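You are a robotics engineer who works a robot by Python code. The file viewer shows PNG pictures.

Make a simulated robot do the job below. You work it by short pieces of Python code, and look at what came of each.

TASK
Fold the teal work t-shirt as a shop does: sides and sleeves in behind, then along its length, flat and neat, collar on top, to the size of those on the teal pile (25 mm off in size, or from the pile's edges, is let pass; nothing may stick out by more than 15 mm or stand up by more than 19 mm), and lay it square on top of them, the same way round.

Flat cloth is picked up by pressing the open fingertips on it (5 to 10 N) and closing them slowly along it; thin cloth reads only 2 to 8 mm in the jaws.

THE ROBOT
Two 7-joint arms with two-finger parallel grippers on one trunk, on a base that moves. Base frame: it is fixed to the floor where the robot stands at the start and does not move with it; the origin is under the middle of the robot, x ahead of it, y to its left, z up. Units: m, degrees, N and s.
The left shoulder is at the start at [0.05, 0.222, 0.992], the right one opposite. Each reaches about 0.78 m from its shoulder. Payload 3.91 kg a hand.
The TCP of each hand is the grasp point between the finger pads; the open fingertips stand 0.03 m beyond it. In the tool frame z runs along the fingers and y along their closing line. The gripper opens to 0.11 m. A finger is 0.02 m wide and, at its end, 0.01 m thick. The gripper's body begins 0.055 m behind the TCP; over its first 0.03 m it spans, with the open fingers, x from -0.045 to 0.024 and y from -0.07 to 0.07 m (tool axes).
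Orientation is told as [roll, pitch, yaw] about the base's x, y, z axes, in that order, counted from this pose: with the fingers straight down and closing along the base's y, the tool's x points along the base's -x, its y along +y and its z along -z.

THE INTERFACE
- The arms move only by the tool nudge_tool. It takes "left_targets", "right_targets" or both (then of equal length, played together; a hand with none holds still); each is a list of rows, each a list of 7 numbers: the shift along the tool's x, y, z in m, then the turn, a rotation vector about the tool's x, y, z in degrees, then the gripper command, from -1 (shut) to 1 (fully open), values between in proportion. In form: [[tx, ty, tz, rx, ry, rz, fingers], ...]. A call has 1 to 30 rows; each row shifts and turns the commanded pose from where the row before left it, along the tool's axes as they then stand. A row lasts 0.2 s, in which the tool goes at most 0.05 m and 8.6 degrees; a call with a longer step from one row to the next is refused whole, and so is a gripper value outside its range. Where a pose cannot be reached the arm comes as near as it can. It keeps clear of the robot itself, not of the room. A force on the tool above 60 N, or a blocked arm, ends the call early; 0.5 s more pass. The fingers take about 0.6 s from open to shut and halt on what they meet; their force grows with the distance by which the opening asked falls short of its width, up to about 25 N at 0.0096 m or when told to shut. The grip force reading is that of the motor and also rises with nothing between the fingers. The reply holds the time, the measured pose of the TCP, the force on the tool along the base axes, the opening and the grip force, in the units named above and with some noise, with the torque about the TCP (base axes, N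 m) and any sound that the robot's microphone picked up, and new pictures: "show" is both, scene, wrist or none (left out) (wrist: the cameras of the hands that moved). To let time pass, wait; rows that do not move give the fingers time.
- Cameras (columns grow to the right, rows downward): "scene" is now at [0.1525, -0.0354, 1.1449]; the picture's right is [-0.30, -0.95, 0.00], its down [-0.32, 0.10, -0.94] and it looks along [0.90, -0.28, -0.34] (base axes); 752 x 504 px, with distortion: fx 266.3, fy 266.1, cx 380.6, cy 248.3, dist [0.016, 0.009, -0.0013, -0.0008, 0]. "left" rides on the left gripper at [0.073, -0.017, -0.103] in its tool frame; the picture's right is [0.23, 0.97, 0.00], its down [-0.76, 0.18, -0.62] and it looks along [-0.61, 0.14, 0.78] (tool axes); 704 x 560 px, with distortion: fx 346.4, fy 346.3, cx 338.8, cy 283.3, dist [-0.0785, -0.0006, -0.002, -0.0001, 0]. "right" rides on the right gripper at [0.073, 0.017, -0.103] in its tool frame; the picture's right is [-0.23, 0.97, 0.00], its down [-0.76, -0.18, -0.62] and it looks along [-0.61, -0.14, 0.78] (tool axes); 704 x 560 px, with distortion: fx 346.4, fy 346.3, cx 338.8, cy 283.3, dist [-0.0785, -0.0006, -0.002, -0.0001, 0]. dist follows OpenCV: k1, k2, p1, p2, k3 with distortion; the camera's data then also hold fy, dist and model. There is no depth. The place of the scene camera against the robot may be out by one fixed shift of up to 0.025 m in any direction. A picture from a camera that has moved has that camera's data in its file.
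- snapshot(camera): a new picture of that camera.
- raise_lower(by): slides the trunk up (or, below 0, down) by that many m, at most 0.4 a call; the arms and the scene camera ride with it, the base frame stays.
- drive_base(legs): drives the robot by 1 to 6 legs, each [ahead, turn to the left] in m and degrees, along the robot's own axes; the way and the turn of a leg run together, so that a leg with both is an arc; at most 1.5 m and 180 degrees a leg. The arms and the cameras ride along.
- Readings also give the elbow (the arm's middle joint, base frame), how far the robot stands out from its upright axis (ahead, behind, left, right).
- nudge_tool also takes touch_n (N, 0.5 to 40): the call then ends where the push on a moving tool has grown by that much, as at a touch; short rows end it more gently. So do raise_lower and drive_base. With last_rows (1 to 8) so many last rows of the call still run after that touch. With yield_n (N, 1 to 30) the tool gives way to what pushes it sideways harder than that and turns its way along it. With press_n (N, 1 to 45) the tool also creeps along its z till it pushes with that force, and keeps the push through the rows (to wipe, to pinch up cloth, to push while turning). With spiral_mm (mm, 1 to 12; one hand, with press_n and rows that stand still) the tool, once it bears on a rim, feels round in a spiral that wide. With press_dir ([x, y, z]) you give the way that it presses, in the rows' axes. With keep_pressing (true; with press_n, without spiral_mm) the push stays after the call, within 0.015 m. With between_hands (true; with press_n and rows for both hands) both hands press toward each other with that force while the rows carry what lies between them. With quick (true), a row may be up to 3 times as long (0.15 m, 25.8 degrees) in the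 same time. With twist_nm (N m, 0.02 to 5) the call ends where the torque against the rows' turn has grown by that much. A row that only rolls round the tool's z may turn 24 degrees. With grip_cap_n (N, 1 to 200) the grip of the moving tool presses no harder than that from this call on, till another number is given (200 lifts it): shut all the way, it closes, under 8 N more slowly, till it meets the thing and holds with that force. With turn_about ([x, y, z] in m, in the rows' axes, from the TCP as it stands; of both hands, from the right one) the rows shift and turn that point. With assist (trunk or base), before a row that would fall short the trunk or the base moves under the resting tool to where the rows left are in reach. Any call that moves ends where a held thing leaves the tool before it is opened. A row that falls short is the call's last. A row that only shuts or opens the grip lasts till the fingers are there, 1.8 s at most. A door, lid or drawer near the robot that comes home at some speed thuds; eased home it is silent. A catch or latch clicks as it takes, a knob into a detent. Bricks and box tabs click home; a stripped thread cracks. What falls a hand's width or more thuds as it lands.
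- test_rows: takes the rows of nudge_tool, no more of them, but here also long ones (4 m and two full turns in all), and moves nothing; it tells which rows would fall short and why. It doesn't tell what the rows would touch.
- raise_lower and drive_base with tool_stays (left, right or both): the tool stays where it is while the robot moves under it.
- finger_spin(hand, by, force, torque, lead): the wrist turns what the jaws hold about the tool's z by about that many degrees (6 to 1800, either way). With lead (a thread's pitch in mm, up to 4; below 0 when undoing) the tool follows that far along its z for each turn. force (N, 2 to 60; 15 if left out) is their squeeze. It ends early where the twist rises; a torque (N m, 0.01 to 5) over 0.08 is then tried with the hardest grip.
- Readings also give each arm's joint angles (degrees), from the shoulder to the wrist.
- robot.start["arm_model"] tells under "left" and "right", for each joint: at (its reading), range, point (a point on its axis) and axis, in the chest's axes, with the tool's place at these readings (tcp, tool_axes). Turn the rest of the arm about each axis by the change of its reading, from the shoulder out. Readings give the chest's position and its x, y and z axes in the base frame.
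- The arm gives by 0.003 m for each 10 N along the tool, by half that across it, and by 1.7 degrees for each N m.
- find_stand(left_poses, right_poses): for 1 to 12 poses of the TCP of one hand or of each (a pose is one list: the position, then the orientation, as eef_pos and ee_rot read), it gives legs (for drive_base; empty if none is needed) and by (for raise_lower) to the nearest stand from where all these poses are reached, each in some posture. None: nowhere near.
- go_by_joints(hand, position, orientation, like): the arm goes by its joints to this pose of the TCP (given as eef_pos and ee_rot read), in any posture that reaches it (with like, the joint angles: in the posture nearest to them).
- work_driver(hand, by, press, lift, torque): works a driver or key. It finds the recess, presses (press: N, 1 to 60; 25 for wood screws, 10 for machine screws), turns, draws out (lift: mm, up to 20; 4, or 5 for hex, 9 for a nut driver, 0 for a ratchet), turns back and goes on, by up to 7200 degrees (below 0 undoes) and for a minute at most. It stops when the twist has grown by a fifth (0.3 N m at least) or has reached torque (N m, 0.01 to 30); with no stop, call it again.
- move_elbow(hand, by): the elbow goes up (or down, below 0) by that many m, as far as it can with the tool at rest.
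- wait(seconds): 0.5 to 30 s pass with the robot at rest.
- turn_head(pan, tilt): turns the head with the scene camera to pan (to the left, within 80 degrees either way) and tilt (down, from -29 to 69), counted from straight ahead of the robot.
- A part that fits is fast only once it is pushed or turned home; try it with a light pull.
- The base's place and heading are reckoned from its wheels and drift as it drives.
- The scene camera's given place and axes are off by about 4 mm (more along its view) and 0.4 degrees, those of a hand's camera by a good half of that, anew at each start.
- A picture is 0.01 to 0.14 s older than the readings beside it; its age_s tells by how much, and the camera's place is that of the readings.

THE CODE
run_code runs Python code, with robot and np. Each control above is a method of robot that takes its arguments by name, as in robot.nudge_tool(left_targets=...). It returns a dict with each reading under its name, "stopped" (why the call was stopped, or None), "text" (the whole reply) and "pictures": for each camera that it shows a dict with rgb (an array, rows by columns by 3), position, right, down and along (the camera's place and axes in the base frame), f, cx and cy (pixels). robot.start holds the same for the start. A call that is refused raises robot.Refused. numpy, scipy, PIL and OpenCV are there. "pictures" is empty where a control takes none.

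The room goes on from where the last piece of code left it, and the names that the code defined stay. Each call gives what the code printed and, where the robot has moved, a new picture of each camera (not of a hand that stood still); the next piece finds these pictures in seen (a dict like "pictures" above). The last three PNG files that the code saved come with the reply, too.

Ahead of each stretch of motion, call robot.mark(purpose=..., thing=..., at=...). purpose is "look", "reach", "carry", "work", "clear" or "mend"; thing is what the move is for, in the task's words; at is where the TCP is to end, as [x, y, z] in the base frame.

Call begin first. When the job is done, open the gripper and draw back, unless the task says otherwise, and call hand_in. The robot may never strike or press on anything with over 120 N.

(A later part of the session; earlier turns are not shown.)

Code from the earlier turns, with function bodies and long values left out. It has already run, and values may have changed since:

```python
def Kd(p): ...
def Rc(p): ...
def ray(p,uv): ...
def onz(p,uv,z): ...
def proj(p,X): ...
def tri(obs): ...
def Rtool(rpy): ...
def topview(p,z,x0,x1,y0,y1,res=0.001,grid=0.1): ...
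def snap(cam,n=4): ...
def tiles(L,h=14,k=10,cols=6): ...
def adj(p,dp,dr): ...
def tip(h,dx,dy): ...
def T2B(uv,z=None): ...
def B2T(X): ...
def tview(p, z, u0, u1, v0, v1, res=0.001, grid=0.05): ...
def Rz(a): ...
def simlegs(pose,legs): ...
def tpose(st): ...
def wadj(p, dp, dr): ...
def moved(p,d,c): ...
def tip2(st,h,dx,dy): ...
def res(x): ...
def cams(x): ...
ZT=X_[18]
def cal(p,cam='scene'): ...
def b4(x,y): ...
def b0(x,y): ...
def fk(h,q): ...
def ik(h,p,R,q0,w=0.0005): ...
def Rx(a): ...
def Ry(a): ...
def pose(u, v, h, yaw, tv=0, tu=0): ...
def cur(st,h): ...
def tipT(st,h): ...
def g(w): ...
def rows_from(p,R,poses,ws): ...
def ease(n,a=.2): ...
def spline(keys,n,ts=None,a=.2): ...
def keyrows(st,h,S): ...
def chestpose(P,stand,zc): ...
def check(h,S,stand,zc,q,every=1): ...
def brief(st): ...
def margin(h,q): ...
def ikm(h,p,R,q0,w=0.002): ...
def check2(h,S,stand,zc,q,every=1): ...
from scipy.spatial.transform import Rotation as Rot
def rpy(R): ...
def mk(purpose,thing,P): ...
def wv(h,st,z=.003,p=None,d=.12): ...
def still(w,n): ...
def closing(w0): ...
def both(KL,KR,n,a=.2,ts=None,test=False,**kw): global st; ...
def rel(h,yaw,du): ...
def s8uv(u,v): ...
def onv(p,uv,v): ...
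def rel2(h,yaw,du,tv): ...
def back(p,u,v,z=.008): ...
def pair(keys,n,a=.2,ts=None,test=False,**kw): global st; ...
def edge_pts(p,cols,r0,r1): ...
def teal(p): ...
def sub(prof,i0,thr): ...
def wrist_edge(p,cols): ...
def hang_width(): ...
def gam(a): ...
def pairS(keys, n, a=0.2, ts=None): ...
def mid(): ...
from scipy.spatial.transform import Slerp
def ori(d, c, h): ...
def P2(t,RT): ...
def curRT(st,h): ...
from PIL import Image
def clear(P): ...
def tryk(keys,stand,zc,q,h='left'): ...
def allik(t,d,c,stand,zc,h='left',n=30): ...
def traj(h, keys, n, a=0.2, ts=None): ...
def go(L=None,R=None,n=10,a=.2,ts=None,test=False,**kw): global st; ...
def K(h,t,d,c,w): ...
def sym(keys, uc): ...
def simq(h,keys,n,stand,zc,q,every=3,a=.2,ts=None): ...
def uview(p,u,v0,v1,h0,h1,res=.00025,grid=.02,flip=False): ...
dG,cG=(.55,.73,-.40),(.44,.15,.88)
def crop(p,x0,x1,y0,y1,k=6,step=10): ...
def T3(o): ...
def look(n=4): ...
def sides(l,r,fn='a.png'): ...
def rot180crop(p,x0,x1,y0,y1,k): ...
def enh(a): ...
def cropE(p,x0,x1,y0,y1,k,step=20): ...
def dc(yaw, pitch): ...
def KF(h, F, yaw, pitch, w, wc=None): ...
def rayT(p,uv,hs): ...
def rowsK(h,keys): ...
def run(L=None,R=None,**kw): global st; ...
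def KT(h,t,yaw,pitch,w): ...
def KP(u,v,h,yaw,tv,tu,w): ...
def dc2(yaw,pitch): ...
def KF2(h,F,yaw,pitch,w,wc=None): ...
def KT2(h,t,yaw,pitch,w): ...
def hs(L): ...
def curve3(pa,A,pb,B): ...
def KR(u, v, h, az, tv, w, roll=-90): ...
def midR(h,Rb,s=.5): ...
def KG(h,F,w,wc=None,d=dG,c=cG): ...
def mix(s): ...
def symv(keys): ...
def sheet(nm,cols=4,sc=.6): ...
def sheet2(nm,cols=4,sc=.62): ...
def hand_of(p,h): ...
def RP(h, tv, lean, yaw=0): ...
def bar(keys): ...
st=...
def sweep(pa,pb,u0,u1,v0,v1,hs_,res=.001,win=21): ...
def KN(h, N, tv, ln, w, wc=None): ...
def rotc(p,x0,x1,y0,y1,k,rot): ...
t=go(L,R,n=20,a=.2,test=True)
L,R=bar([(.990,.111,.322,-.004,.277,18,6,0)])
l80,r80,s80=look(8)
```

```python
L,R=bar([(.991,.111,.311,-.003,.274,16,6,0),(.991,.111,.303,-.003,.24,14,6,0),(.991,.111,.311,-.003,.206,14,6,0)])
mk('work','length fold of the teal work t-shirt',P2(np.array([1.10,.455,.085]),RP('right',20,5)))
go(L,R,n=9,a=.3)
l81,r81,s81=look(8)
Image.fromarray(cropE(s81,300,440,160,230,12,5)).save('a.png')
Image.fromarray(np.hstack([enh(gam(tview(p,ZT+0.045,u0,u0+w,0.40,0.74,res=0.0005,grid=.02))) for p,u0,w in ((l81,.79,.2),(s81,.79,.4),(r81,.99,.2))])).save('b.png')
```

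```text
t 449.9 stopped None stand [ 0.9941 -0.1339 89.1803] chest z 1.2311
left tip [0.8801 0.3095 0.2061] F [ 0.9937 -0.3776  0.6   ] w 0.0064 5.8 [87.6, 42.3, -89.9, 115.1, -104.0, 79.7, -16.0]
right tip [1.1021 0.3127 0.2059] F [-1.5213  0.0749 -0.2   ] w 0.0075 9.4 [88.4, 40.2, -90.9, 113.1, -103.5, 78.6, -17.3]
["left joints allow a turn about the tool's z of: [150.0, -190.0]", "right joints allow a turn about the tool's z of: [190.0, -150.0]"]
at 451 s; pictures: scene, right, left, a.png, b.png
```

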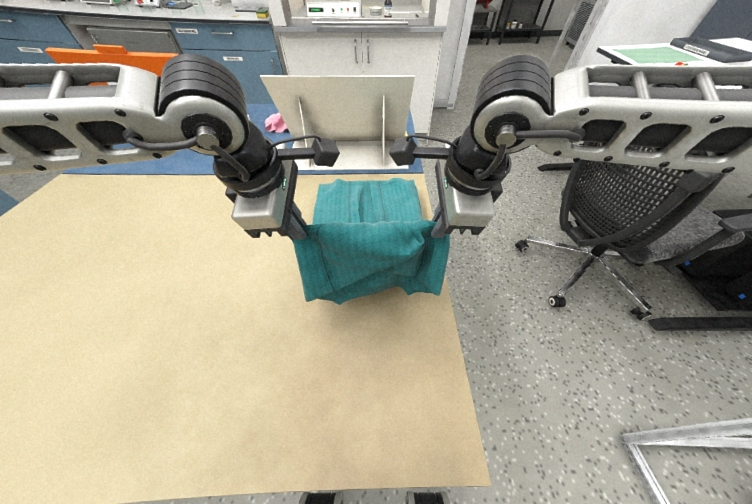

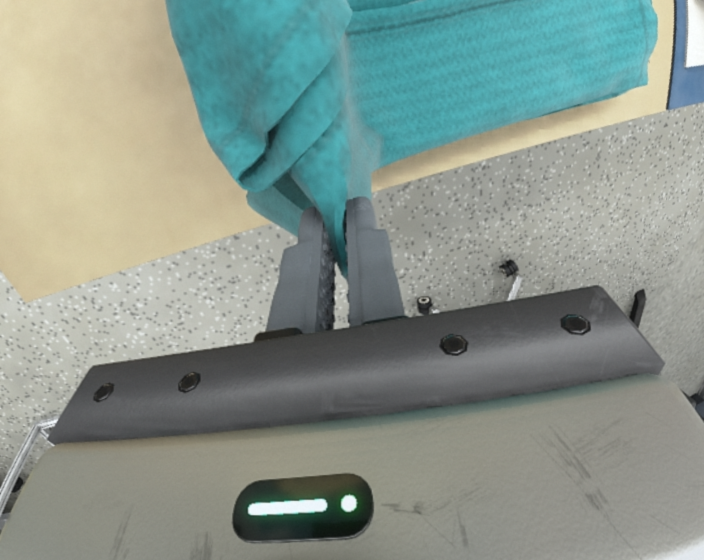

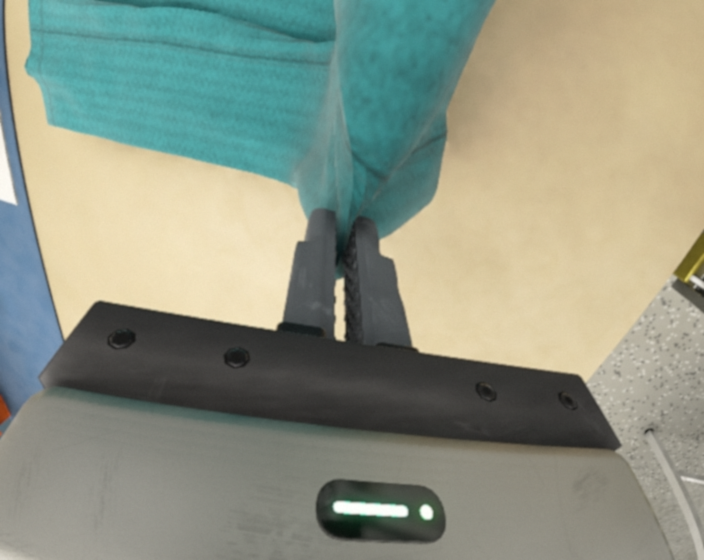

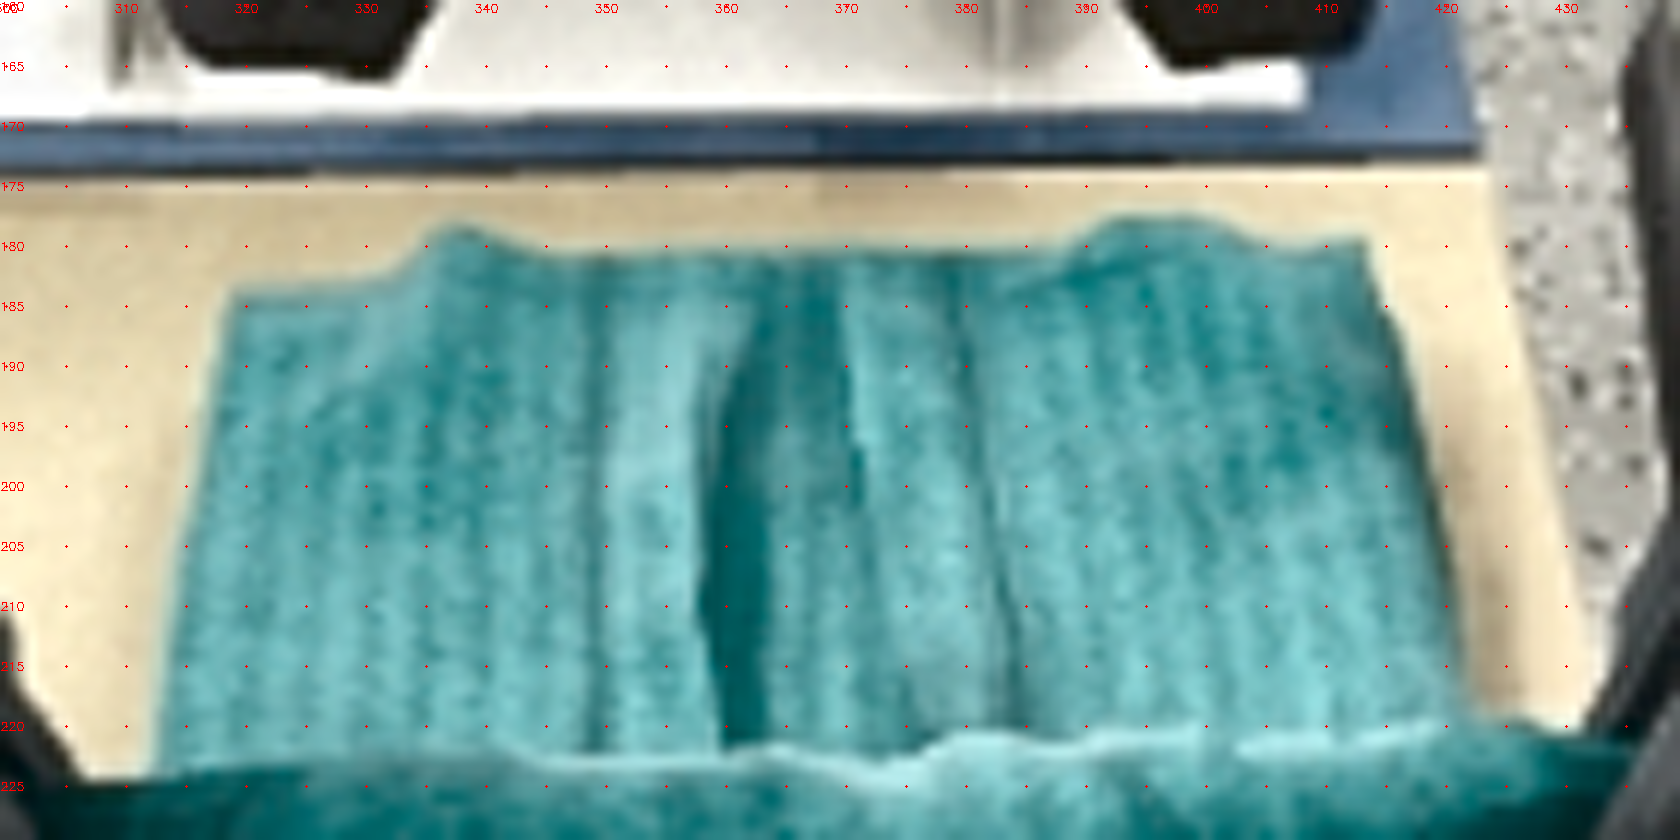

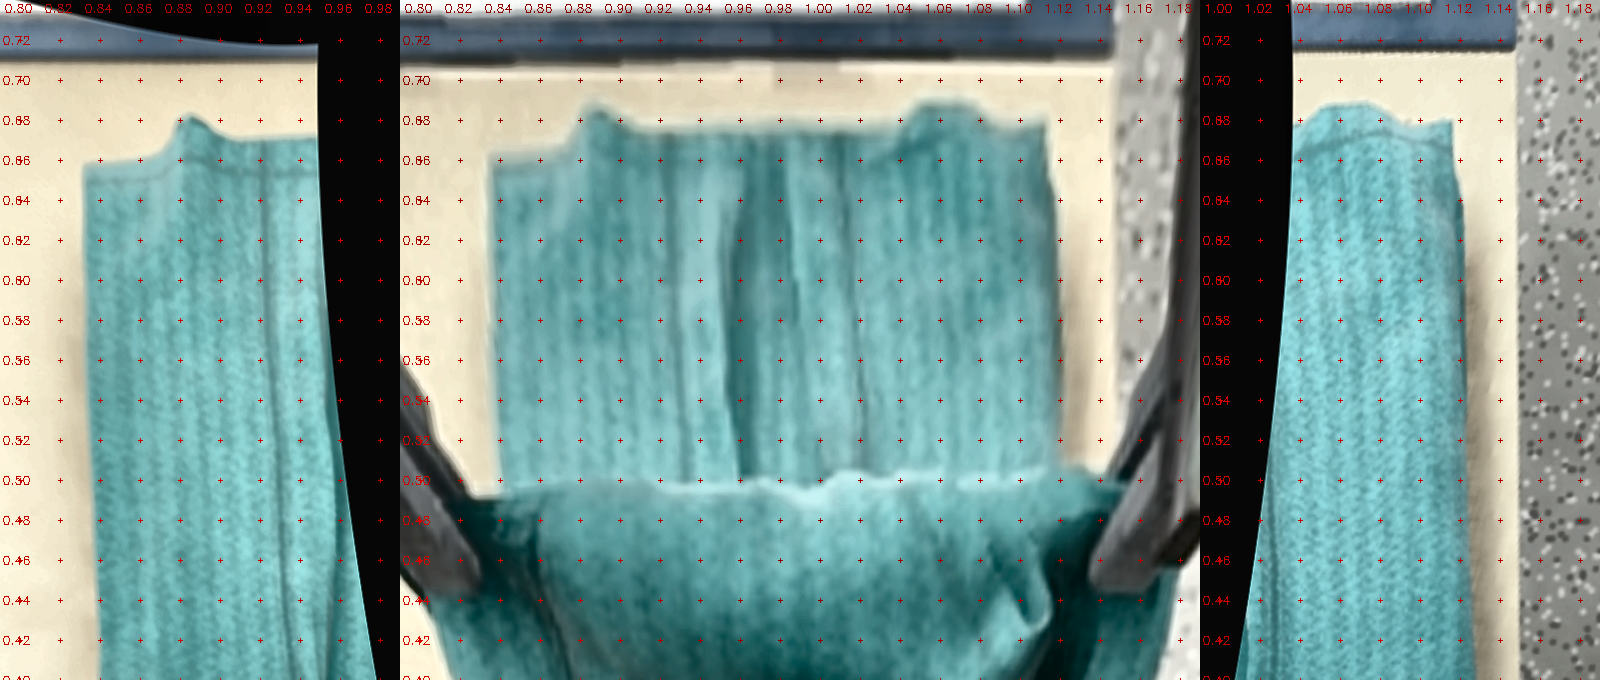

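```python
L,R=bar([(.991,.111,.325,-.003,.197,14,6,0),(.990,.111,.355,-.003,.186,14,6,0),(.988,.111,.408,-.003,.133,17,6,0),(.986,.111,.452,-.003,.081,20,6,0)])
t=go(L,R,n=16,a=.25,test=True); print(t)
if 'every row' in t:
    mk('work','length fold of the teal work t-shirt',P2(*R[-1][:2]))
    go(L,R,n=16,a=.25)
    l82,r82,s82=look(6)
    Image.fromarray(cropE(s82,260,490,130,340,5,20)).save('a.png')
    Image.fromarray(np.hstack([gam(tview(p,ZT+0.055,0.78,1.2,0.24,0.78,res=0.0008)) for p in (l82,s82,r82)])).save('c.png')
```

```text
left_targets max step 0.017 0.6
right_targets max step 0.017 0.6
every row is in reach
t 454.4 stopped None stand [ 0.9941 -0.1339 89.1803] chest z 1.2325
left tip [0.8753 0.4507 0.0814] F [ 2.1963 -1.3176  0.9   ] w 0.0066 5.9 [75.3, 28.2, -95.0, 76.1, -113.2, 58.4, -35.6]
right tip [1.098  0.4524 0.08  ] F [-0.5035 -0.0804  0.6   ] w 0.0075 9.3 [75.2, 23.9, -95.0, 72.6, -112.9, 58.8, -35.9]
["left joints allow a turn about the tool's z of: [140.0, -240.0]", "right joints allow a turn about the tool's z of: [240.0, -140.0]"]
at 456 s; pictures: scene, right, left, a.png, c.png
```

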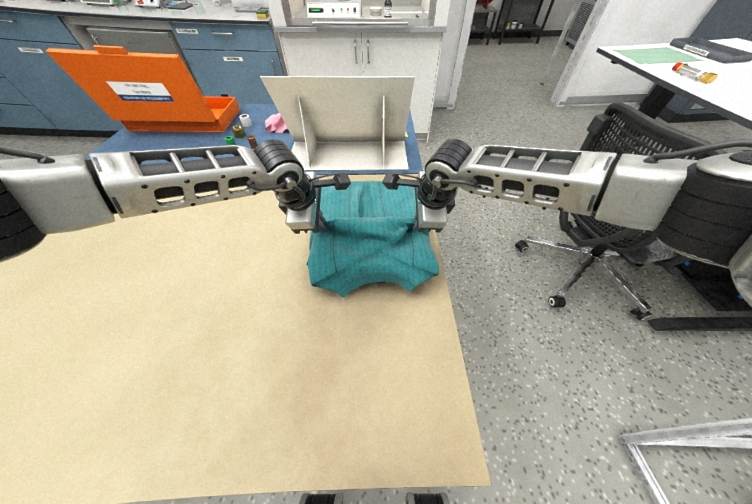

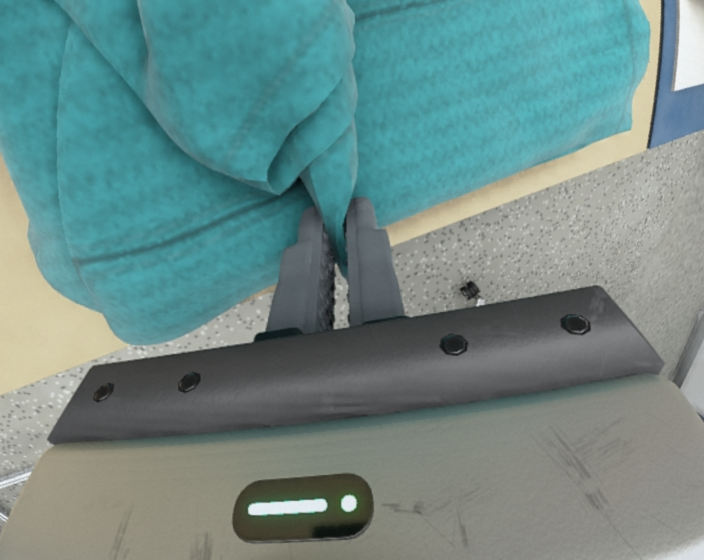

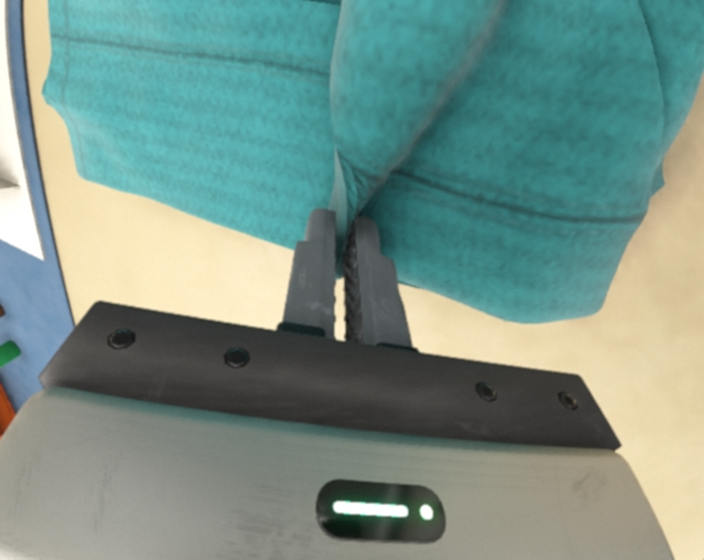

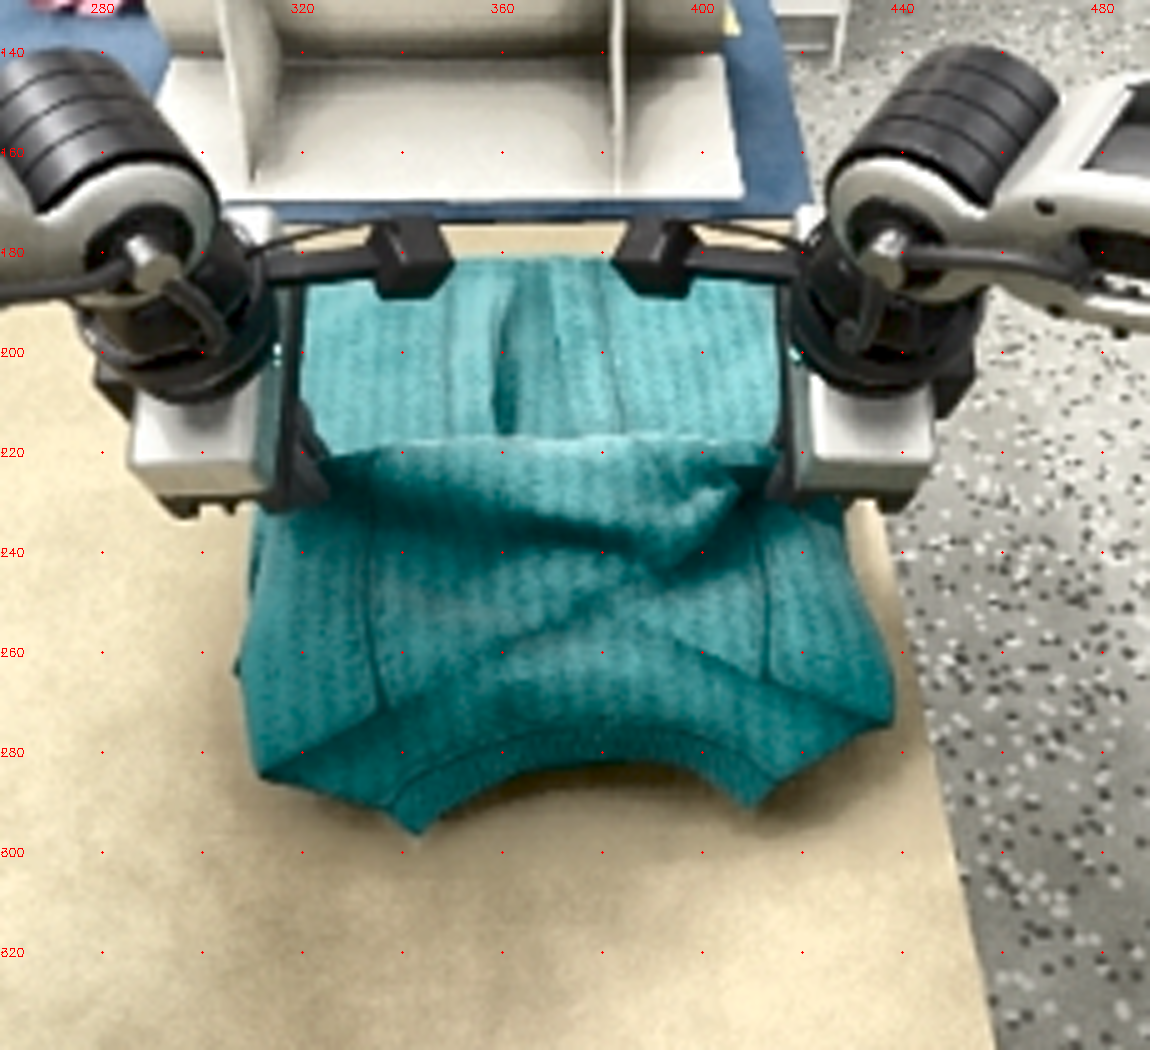

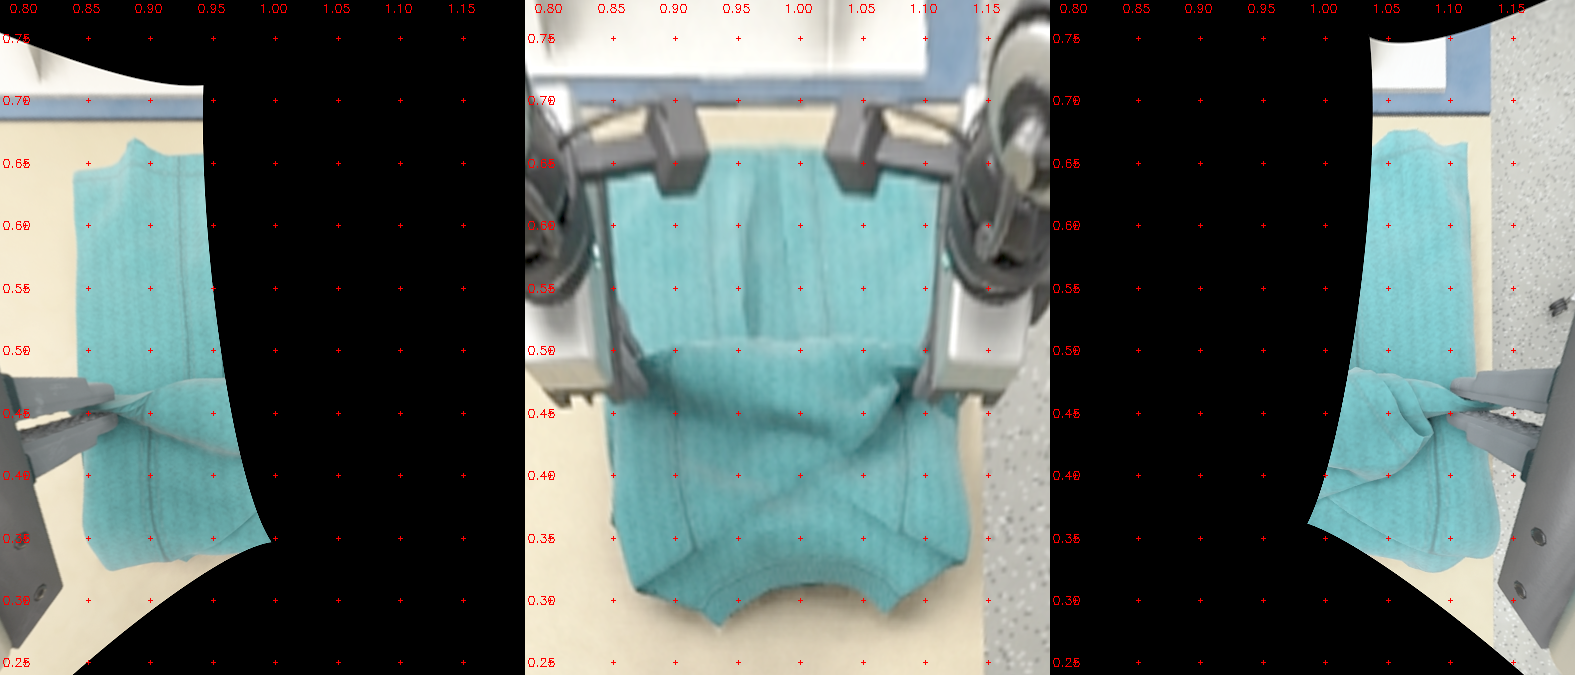

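```python
NS=tuple(tpose(st))
L,R=bar([(.986,.111,.452,-.003,.082,20,6,.034),(.986,.117,.444,-.003,.12,20,10,.036)])
for h,ks,s in (('left',L,-1),('right',R,1)):
    k=KT(h,(.995+s*.195,.335,.19),-15,22,.05)
    ks+=[(np.array([.99+s*.17,.40,.185]),Slerp([0,1],Rot.from_matrix([ks[-1][1],k[1]]))(.45).as_matrix(),.045),k]
ts=[0,3,6,15,26]
print(go(L,R,n=27,a=.1,ts=ts,test=True))
q=simq('left',L,27,NS,1.232,st['left_joint angles'],every=4,a=.1,ts=ts)
print()
q=tryk([((.885,.33,.055),*dc(-15,22)),((.885,.33,.055),*dc(-25,22)),((.885,.335,.10),(.9,-.15,-.4),(-.35,-.4,-.85)),((.88,.37,.19),(.9,0,-.43),(-.2,-.85,-.45)),((.88,.47,.245),(.82,.4,-.4),(.4,-.9,0)),((.88,.55,.18),(.68,.58,-.43),(.6,-.6,.45)),((.875,.645,.07),dG,cG)],NS,1.102,q)
```

```text
left_targets max step 0.018 5.6
right_targets max step 0.017 5.6
right hand would fall short: row 26 (row 26: joint 6, 7 at its end (1 is at the shoulder); short by 0.002 m and 3.0 degrees; another posture of the arm reaches the last pose; with assist the robot looks for a place from which the rows are in reach)
0 [  75.   29.  -94.   76. -114.   59.  -36.] 0.0 0.0 0.132 0.188
4 [  75.   30.  -92.   78. -113.   59.  -37.] 0.0 0.0 0.141 0.199
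8 [  74.   42.  -86.   89. -106.   56.  -52.] 0.0 0.0 0.178 0.251
12 [ 66.  53. -73.  93. -89.  51. -88.] 0.0 0.0 0.189 0.274
16 [  52.   55.  -55.   88.  -71.   58. -127.] 0.0 0.0 0.178 0.266
20 [  41.   47.  -35.   77.  -66.   79. -155.] 0.0 0.0 0.165 0.245
24 [  37.   24.   -1.   65.  -90.  114. -172.] 0.001 0.5 0.158 0.22
25 [  37.   24.   -1.   66.  -89.  115. -172.] 0.007 2.3 0.157 0.216
26 [  37.   25.   -2.   66.  -88.  115. -172.] 0.009 3.1 0.157 0.215

(0.885, 0.33, 0.055) [  38.   27.  -22.   71.  -76.   98. -172.] 0.0 0.0 clr (np.float64(0.022), np.float64(0.08)) elbow [ 0.23  0.35 -0.2 ]
(0.885, 0.33, 0.055) [  40.   16.  -10.   65.  -90.  114. -172.] 0.01 3.6 clr (np.float64(0.022), np.float64(0.08)) elbow [ 0.25  0.3  -0.21]
(0.885, 0.335, 0.1) [  42.   37.  -31.   81.  -67.   87. -136.] 0.0 0.0 clr (np.float64(0.058), np.float64(0.159)) elbow [ 0.23  0.39 -0.17]
(0.88, 0.37, 0.19) [ 60.  46. -46.  85. -57.  75. -91.] 0.0 0.0 clr (np.float64(0.16), np.float64(0.279)) elbow [ 0.24  0.43 -0.1 ]
(0.88, 0.47, 0.245) [ 72.  45. -55.  82. -68.  54. -41.] 0.0 0.0 clr (np.float64(0.237), np.float64(0.34)) elbow [ 0.26  0.42 -0.06]
(0.88, 0.55, 0.18) [ 73.  37. -65.  69. -78.  40.  -7.] 0.0 0.0 clr (np.float64(0.152), np.float64(0.271)) elbow [ 0.29  0.39 -0.06]
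(0.875, 0.645, 0.07) [ 70.  11. -58.  20. -63.  32.   7.] 0.0 0.0 clr (np.float64(0.031), np.float64(0.116)) elbow [ 0.33  0.26 -0.09]
at 459 s; pictures: scene
```

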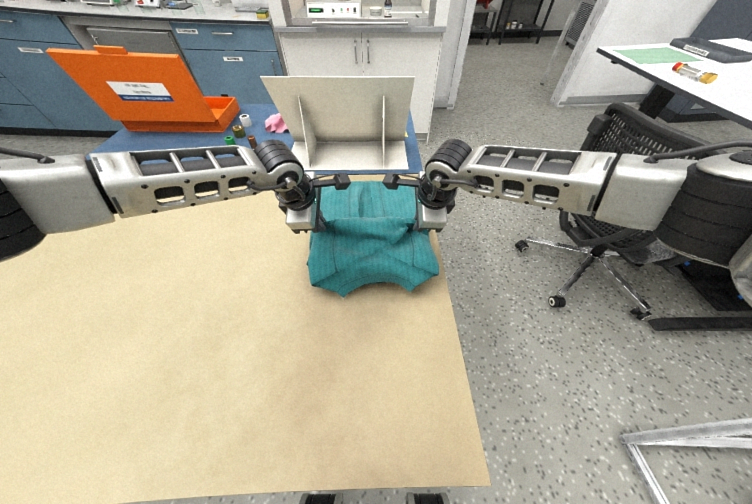

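```python
q0=np.array([52,55,-55,88,-71,58,-127.])
for zc in (1.232,1.15,1.10):
    print(zc)
    for yaw,p in ((-10,30),(-10,36),(-20,36),(-25,42),(-30,48)):
        P=P2(np.array((.885,.325,.045)),ori(*dc(yaw,p),'left')); q=q0
        for _ in range(3): q,ep,er=ikm('left',*chestpose(P,NS,zc),q)
        print(yaw,p,np.round(q),round(ep,3),round(er,1),'elbow h',round(fk('left',q)[2][3][2]+zc-ZT,3))
    for v in (.635,.645,.655):
        P=P2(np.array((.875,v,.07)),ori(dG,cG,'left')); q=np.array([70,11,-58,20,-63,32,7.])
        for _ in range(3): q,ep,er=ikm('left',*chestpose(P,NS,zc),q)
        print('far',v,np.round(q),round(ep,3),round(er,1))
```

```text
1.232
-10 30 [  28.   27.  -27.   72.  -90.   83. -172.] 0.016 7.9 elbow h 0.203
-10 36 [  31.   30.  -33.   73.  -90.   81. -172.] 0.01 4.9 elbow h 0.214
-20 36 [  36.   29.  -38.   71.  -90.   85. -172.] 0.021 10.1 elbow h 0.225
-25 42 [  41.   30.  -47.   72.  -90.   84. -172.] 0.021 10.0 elbow h 0.243
-30 48 [  47.   31.  -56.   73.  -90.   83. -172.] 0.02 10.0 elbow h 0.262
far 0.635 [ 61.   5. -51.   8. -47.  28. -22.] 0.026 3.6
far 0.645 [ 62.   4. -52.   8. -47.  27. -21.] 0.034 4.5
far 0.655 [ 62.   4. -52.   8. -48.  26. -20.] 0.041 5.4
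1.15
-10 30 [  32.   30.  -26.   76.  -82.   89. -172.] 0.0 0.0 elbow h 0.139
-10 36 [  41.   39.  -44.   80.  -75.   79. -169.] 0.0 0.0 elbow h 0.177
-20 36 [  38.   26.  -27.   74.  -90.   98. -172.] 0.006 2.6 elbow h 0.147
-25 42 [  43.   28.  -35.   74.  -90.   98. -172.] 0.007 3.2 elbow h 0.165
-30 48 [  48.   29.  -43.   76.  -90.   97. -172.] 0.009 3.9 elbow h 0.184
far 0.635 [ 68.   6. -55.   9. -53.  33. -10.] 0.001 0.1
far 0.645 [ 69.   5. -54.   8. -54.  32. -10.] 0.008 1.2
far 0.655 [ 69.   5. -55.   8. -54.  31.  -9.] 0.015 2.3
1.1
-10 30 [  40.   39.  -38.   82.  -70.   82. -167.] 0.0 0.0 elbow h 0.129
-10 36 [  45.   42.  -45.   85.  -72.   79. -163.] 0.0 0.0 elbow h 0.149
-20 36 [  51.   38.  -49.   76.  -69.   88. -172.] 0.0 0.0 elbow h 0.159
-25 42 [  54.   35.  -49.   75.  -75.   93. -172.] 0.0 0.0 elbow h 0.162
-30 48 [  51.   28.  -38.   75.  -89.  105. -172.] 0.0 0.2 elbow h 0.142
far 0.635 [ 69.  17. -65.  33. -65.  28.  17.] 0.0 0.0
far 0.645 [ 71.  12. -62.  21. -60.  31.   7.] 0.0 0.0
far 0.655 [ 74.   6. -57.   8. -58.  35.  -2.] 0.004 0.7
at 459 s; pictures: none, as the robot has not moved
```

```python
mk('reach','shoulder corners of the teal work t-shirt',P2(*KT('right',(1.185,.33,.075),-15,36,.05)[:2]))
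st=robot.raise_lower(by=-0.132,tool_stays='both'); brief(st)
L,R=bar([(.986,.111,.452,-.003,.082,20,6,.034),(.986,.117,.444,-.003,.122,20,10,.036)])
for h,ks,s,v in (('left',L,-1,.318),('right',R,1,.332)):
    k=KT(h,(.997+s*.185,v,.075),-15,36,.05)
    ks+=[(np.array([.992+s*.17,.39,.13]),Slerp([0,1],Rot.from_matrix([ks[-1][1],k[1]]))(.45).as_matrix(),.045),k]
ts=[0,3,6,14,23]
t=go(L,R,n=24,a=.1,ts=ts,test=True); print(t)
if 'every row' in t:
    go(L,R,n=24,a=.1,ts=ts)
    l83,r83,s83=look(6)
    Image.fromarray(cropE(s83,260,490,150,340,5,20)).save('a.png')
    Image.fromarray(hs([cropE(l83,150,500,0,350,2.6,20),cropE(r83,180,530,0,350,2.6,20)])).save('b.png')
```

```text
t 462.0 stopped None stand [ 0.9941 -0.1339 89.1803] chest z 1.1005
left tip [0.8753 0.4505 0.0822] F [ 1.3768 -1.4087 -0.2   ] w 0.0066 6.1 [87.9, 31.4, -89.5, 83.5, -104.2, 72.4, -36.5]
right tip [1.0981 0.4521 0.0816] F [-1.0793 -0.8277  0.9   ] w 0.0075 9.4 [88.3, 27.3, -90.1, 80.4, -103.8, 72.3, -36.3]
left_targets max step 0.02 6.6
right_targets max step 0.02 6.6
every row is in reach
t 467.3 stopped None stand [ 0.9941 -0.1339 89.1803] chest z 1.1007
left tip [0.8117 0.3174 0.0745] F [-1.4705  1.3739  2.6   ] w 0.0504 0.0 [52.6, 51.0, -50.9, 80.8, -60.0, 86.9, -172.6]
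right tip [1.1828 0.3326 0.0738] F [-0.1286  0.0589  0.5   ] w 0.0495 0.0 [49.1, 41.3, -37.1, 72.6, -70.8, 97.7, -172.6]
["left joints allow a turn about the tool's z of: [0.0, -360.0]", "right joints allow a turn about the tool's z of: [360.0, 0.0]"]
at 467 s; pictures: scene, right, left, a.png, b.png
```

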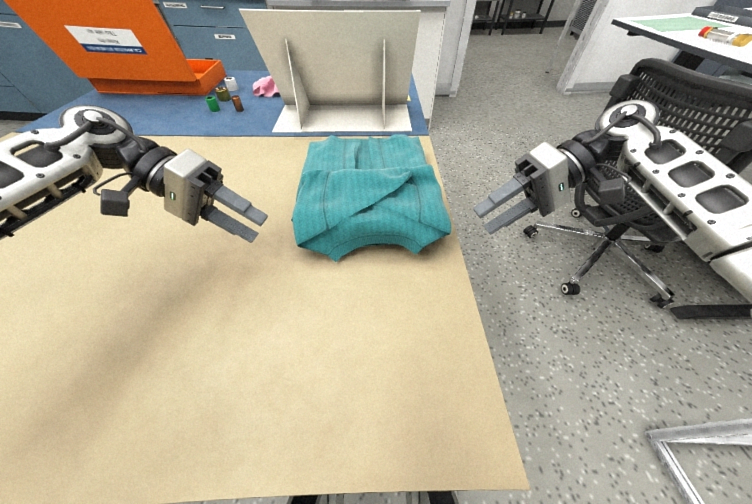

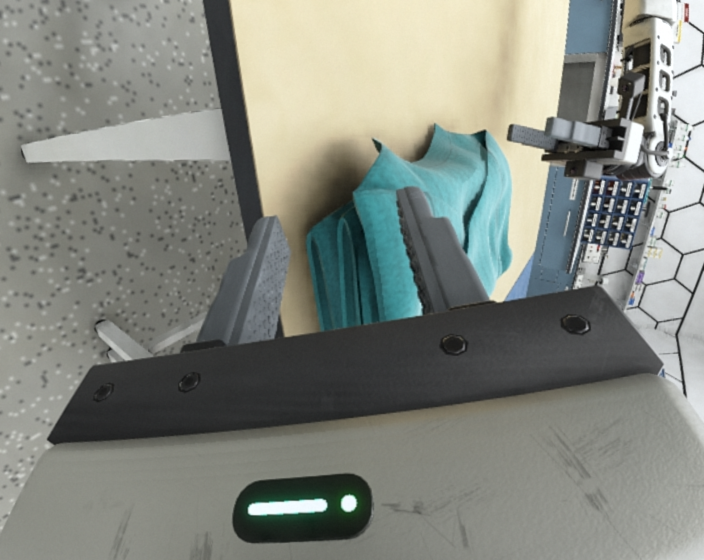

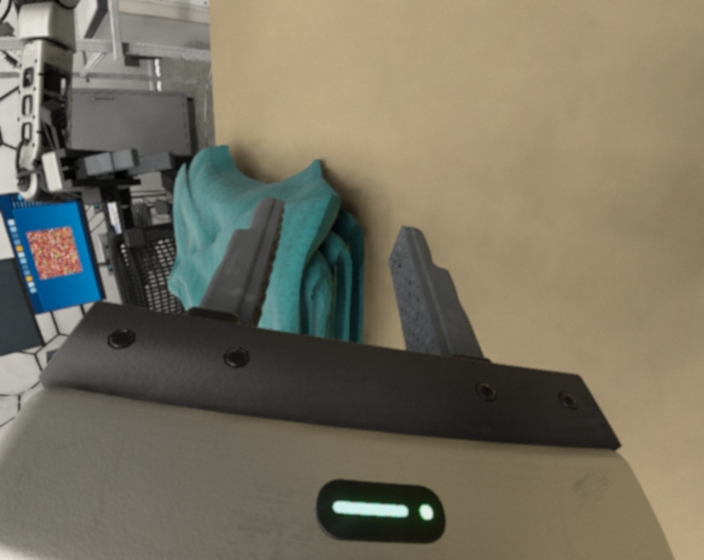

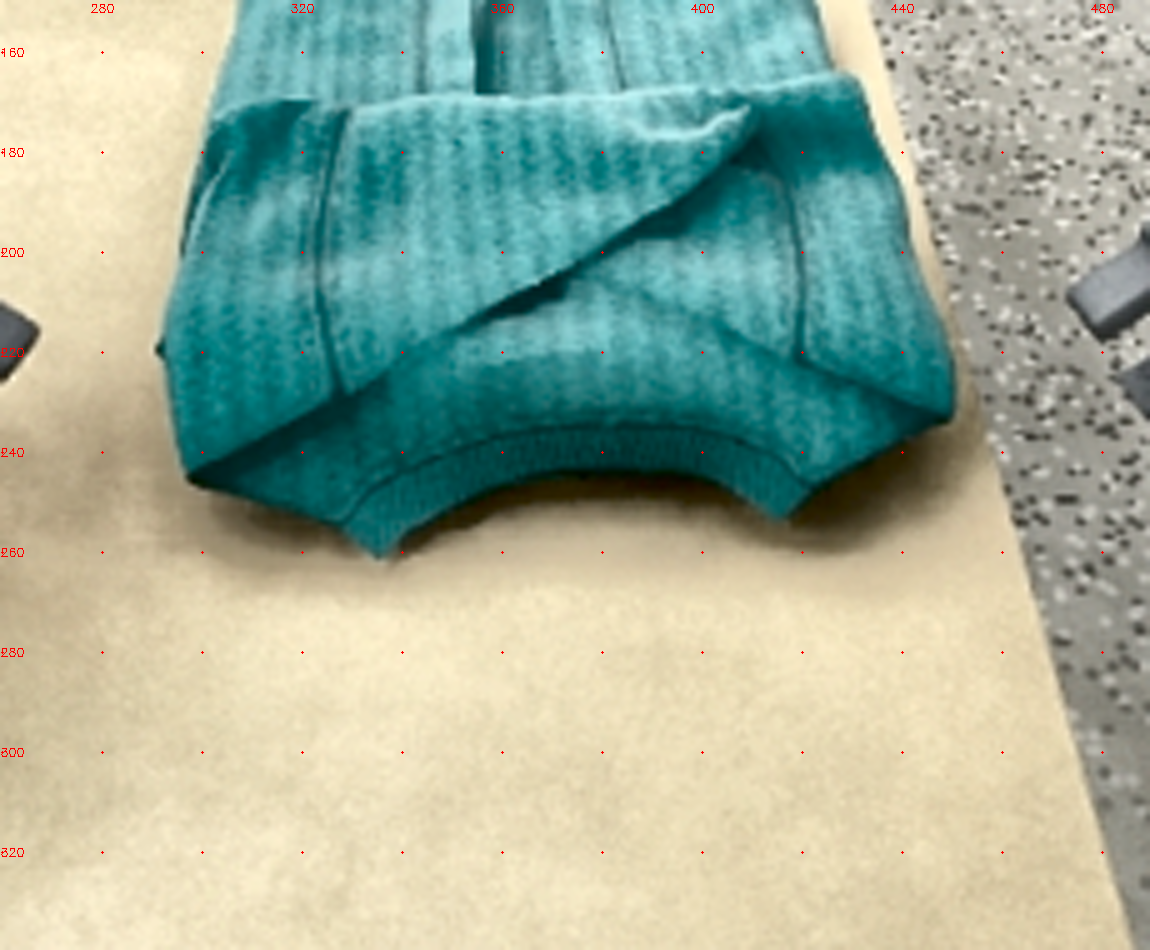

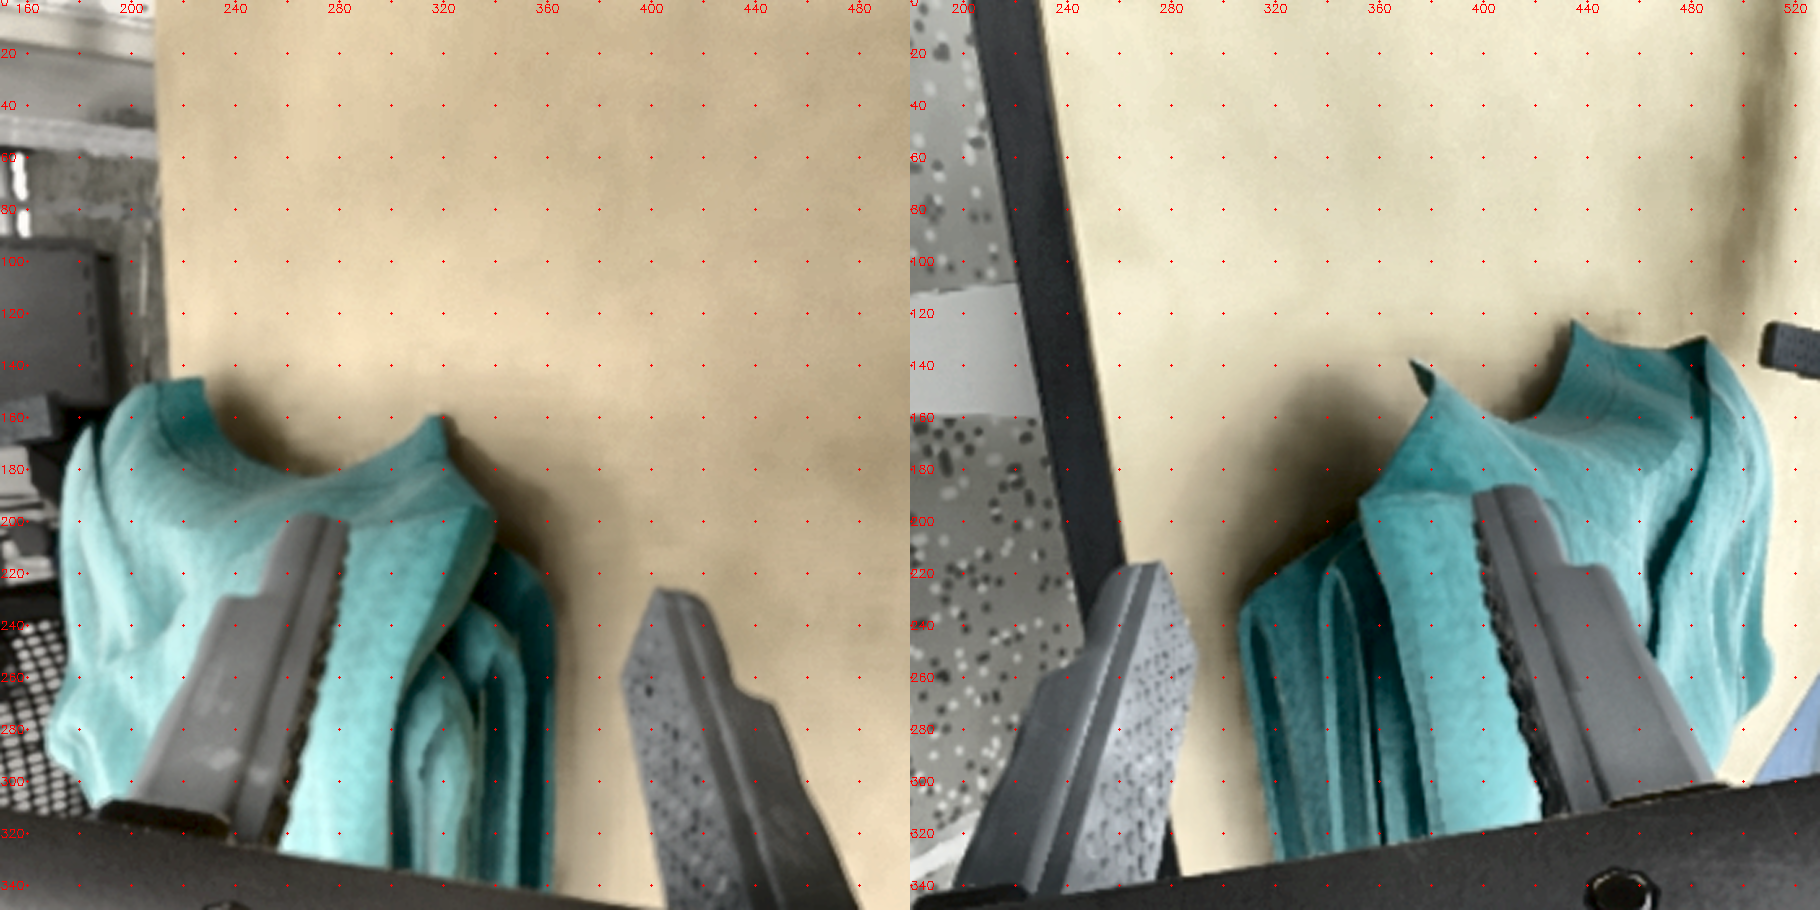

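```python
print('L corner',T3([(l83,(334,195)),(s83,(297,245))]),T3([(r83,(485,130)),(s83,(297,245))]))
print('R corner',T3([(r83,(353,191)),(s83,(449.5,232))]))
print('L tip',T3([(l83,(318,159)),(s83,(335,261.5))]))
print('R tip',T3([(r83,(372,138)),(s83,(415.5,253.5))]))
print('L fold nose',T3([(l83,(319,251)),(s83,(291,219.5))]))
a=uview(l83,0.858,0.28,0.42,-0.005,0.10,res=.00016,grid=.01,flip=True); b=uview(r83,1.13,0.28,0.42,-0.005,0.10,res=.00016,grid=.01)
Image.fromarray(np.hstack([enh(a),enh(b)])).save('a.png')
Image.fromarray(enh(gam(tview(s83,ZT+0.05,0.80,1.2,0.26,0.72,res=0.0005,grid=.02)))).save('b.png')
for p in (l83,r83): print(B2T(p['position'])-[0,0,ZT])
```

```text
L corner (array([0.8642, 0.3169, 0.0371]), [0.0003, 0.0003]) (array([0.8641, 0.3177, 0.038 ]), [0.001, 0.001])
R corner (array([1.1324, 0.3339, 0.0469]), [0.0014, 0.0014])
L tip (array([0.9273, 0.3046, 0.0054]), [0.0001, 0.0001])
R tip (array([1.072 , 0.3091, 0.0206]), [0.0002, 0.0002])
L fold nose (array([0.8523, 0.3494, 0.0594]), [0.006, 0.006])
[0.6984 0.2713 0.1667]
[1.2953 0.2906 0.1656]
at 467 s; pictures: a.png, b.png
```

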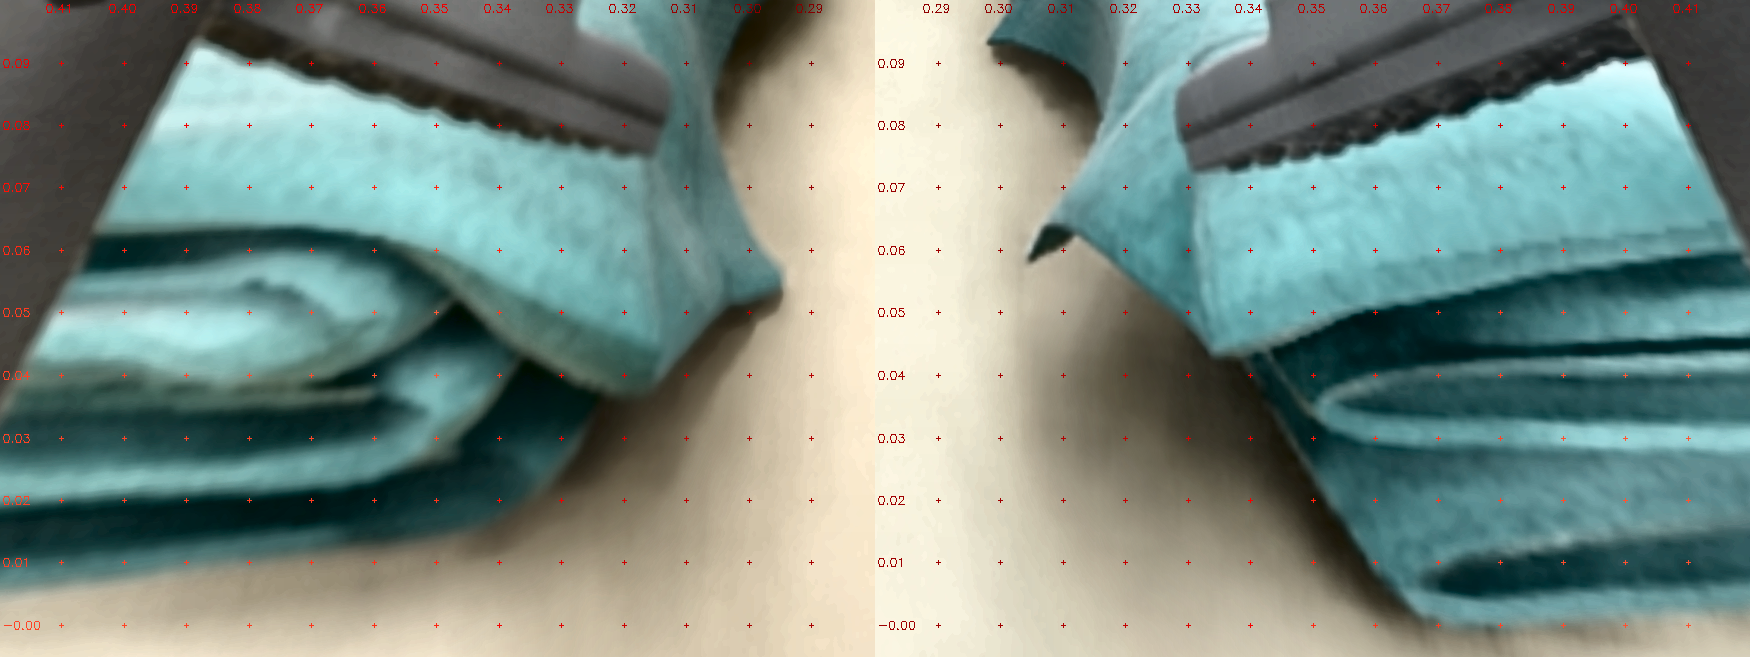

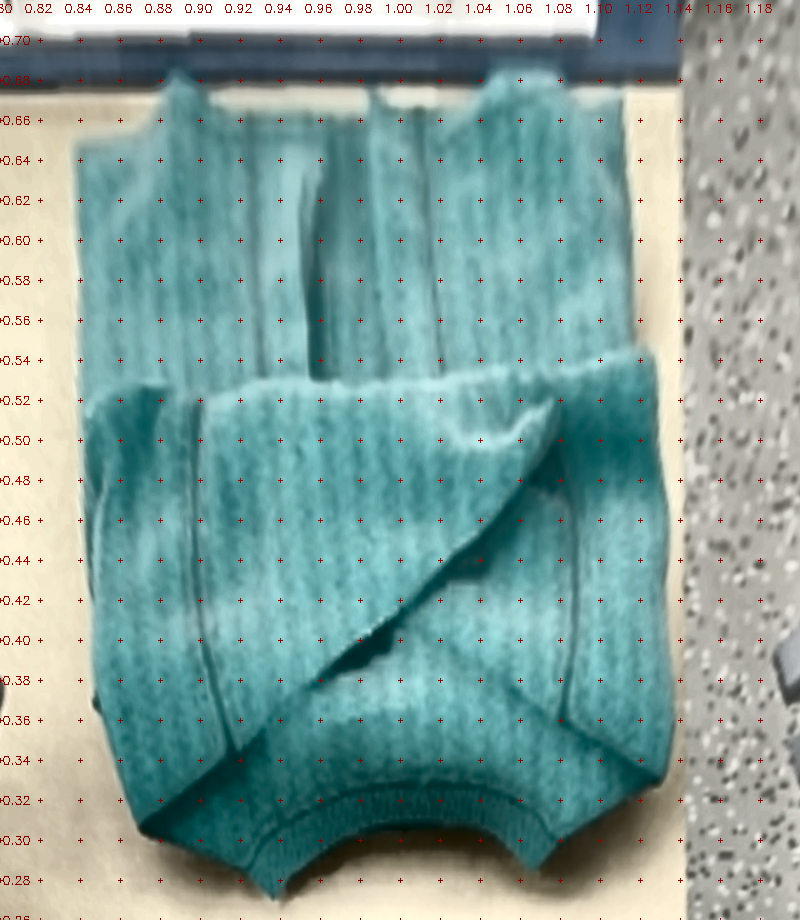

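```python
L=[KF('left',(.845,.327,.027),-14,36,.047),KF('left',(.888,.316,.0145),-14,36,.046)]
R=[KF('right',(1.15,.338,.034),-14,36,.047),KF('right',(1.108,.327,.021),-14,36,.046)]
t=go(L,R,n=11,a=.3,test=True); print(t,clear(P2(*L[-1][:2])))
if 'every row' in t:
    mk('reach','shoulder corners of the teal work t-shirt',P2(*R[-1][:2]))
    go(L,R,n=11,a=.3)
    l84,r84,s84=look(6)
    Image.fromarray(cropE(s84,250,500,170,300,6,20)).save('a.png')
    Image.fromarray(hs([cropE(l84,200,500,60,350,3,20),cropE(r84,180,480,60,350,3,20)])).save('b.png')
```

```text
left_targets max step 0.013 0.2
right_targets max step 0.012 0.2
every row is in reach (np.float64(0.026), np.float64(0.086))
t 470.0 stopped None stand [ 0.9941 -0.1339 89.1803] chest z 1.1007
left tip [0.9015 0.3133 0.0329] F [-1.0178  0.1553  1.6   ] w 0.0473 0.1 [49.8, 42.2, -54.9, 84.7, -67.2, 75.7, -166.2]
right tip [1.0942 0.3234 0.0395] F [ 1.7784 -0.1927  1.    ] w 0.0464 0.3 [44.9, 34.9, -41.1, 80.4, -76.4, 86.3, -165.8]
["left joints allow a turn about the tool's z of: [0.0, -360.0]", "right joints allow a turn about the tool's z of: [350.0, 0.0]"]
at 470 s; pictures: scene, right, left, a.png, b.png
```

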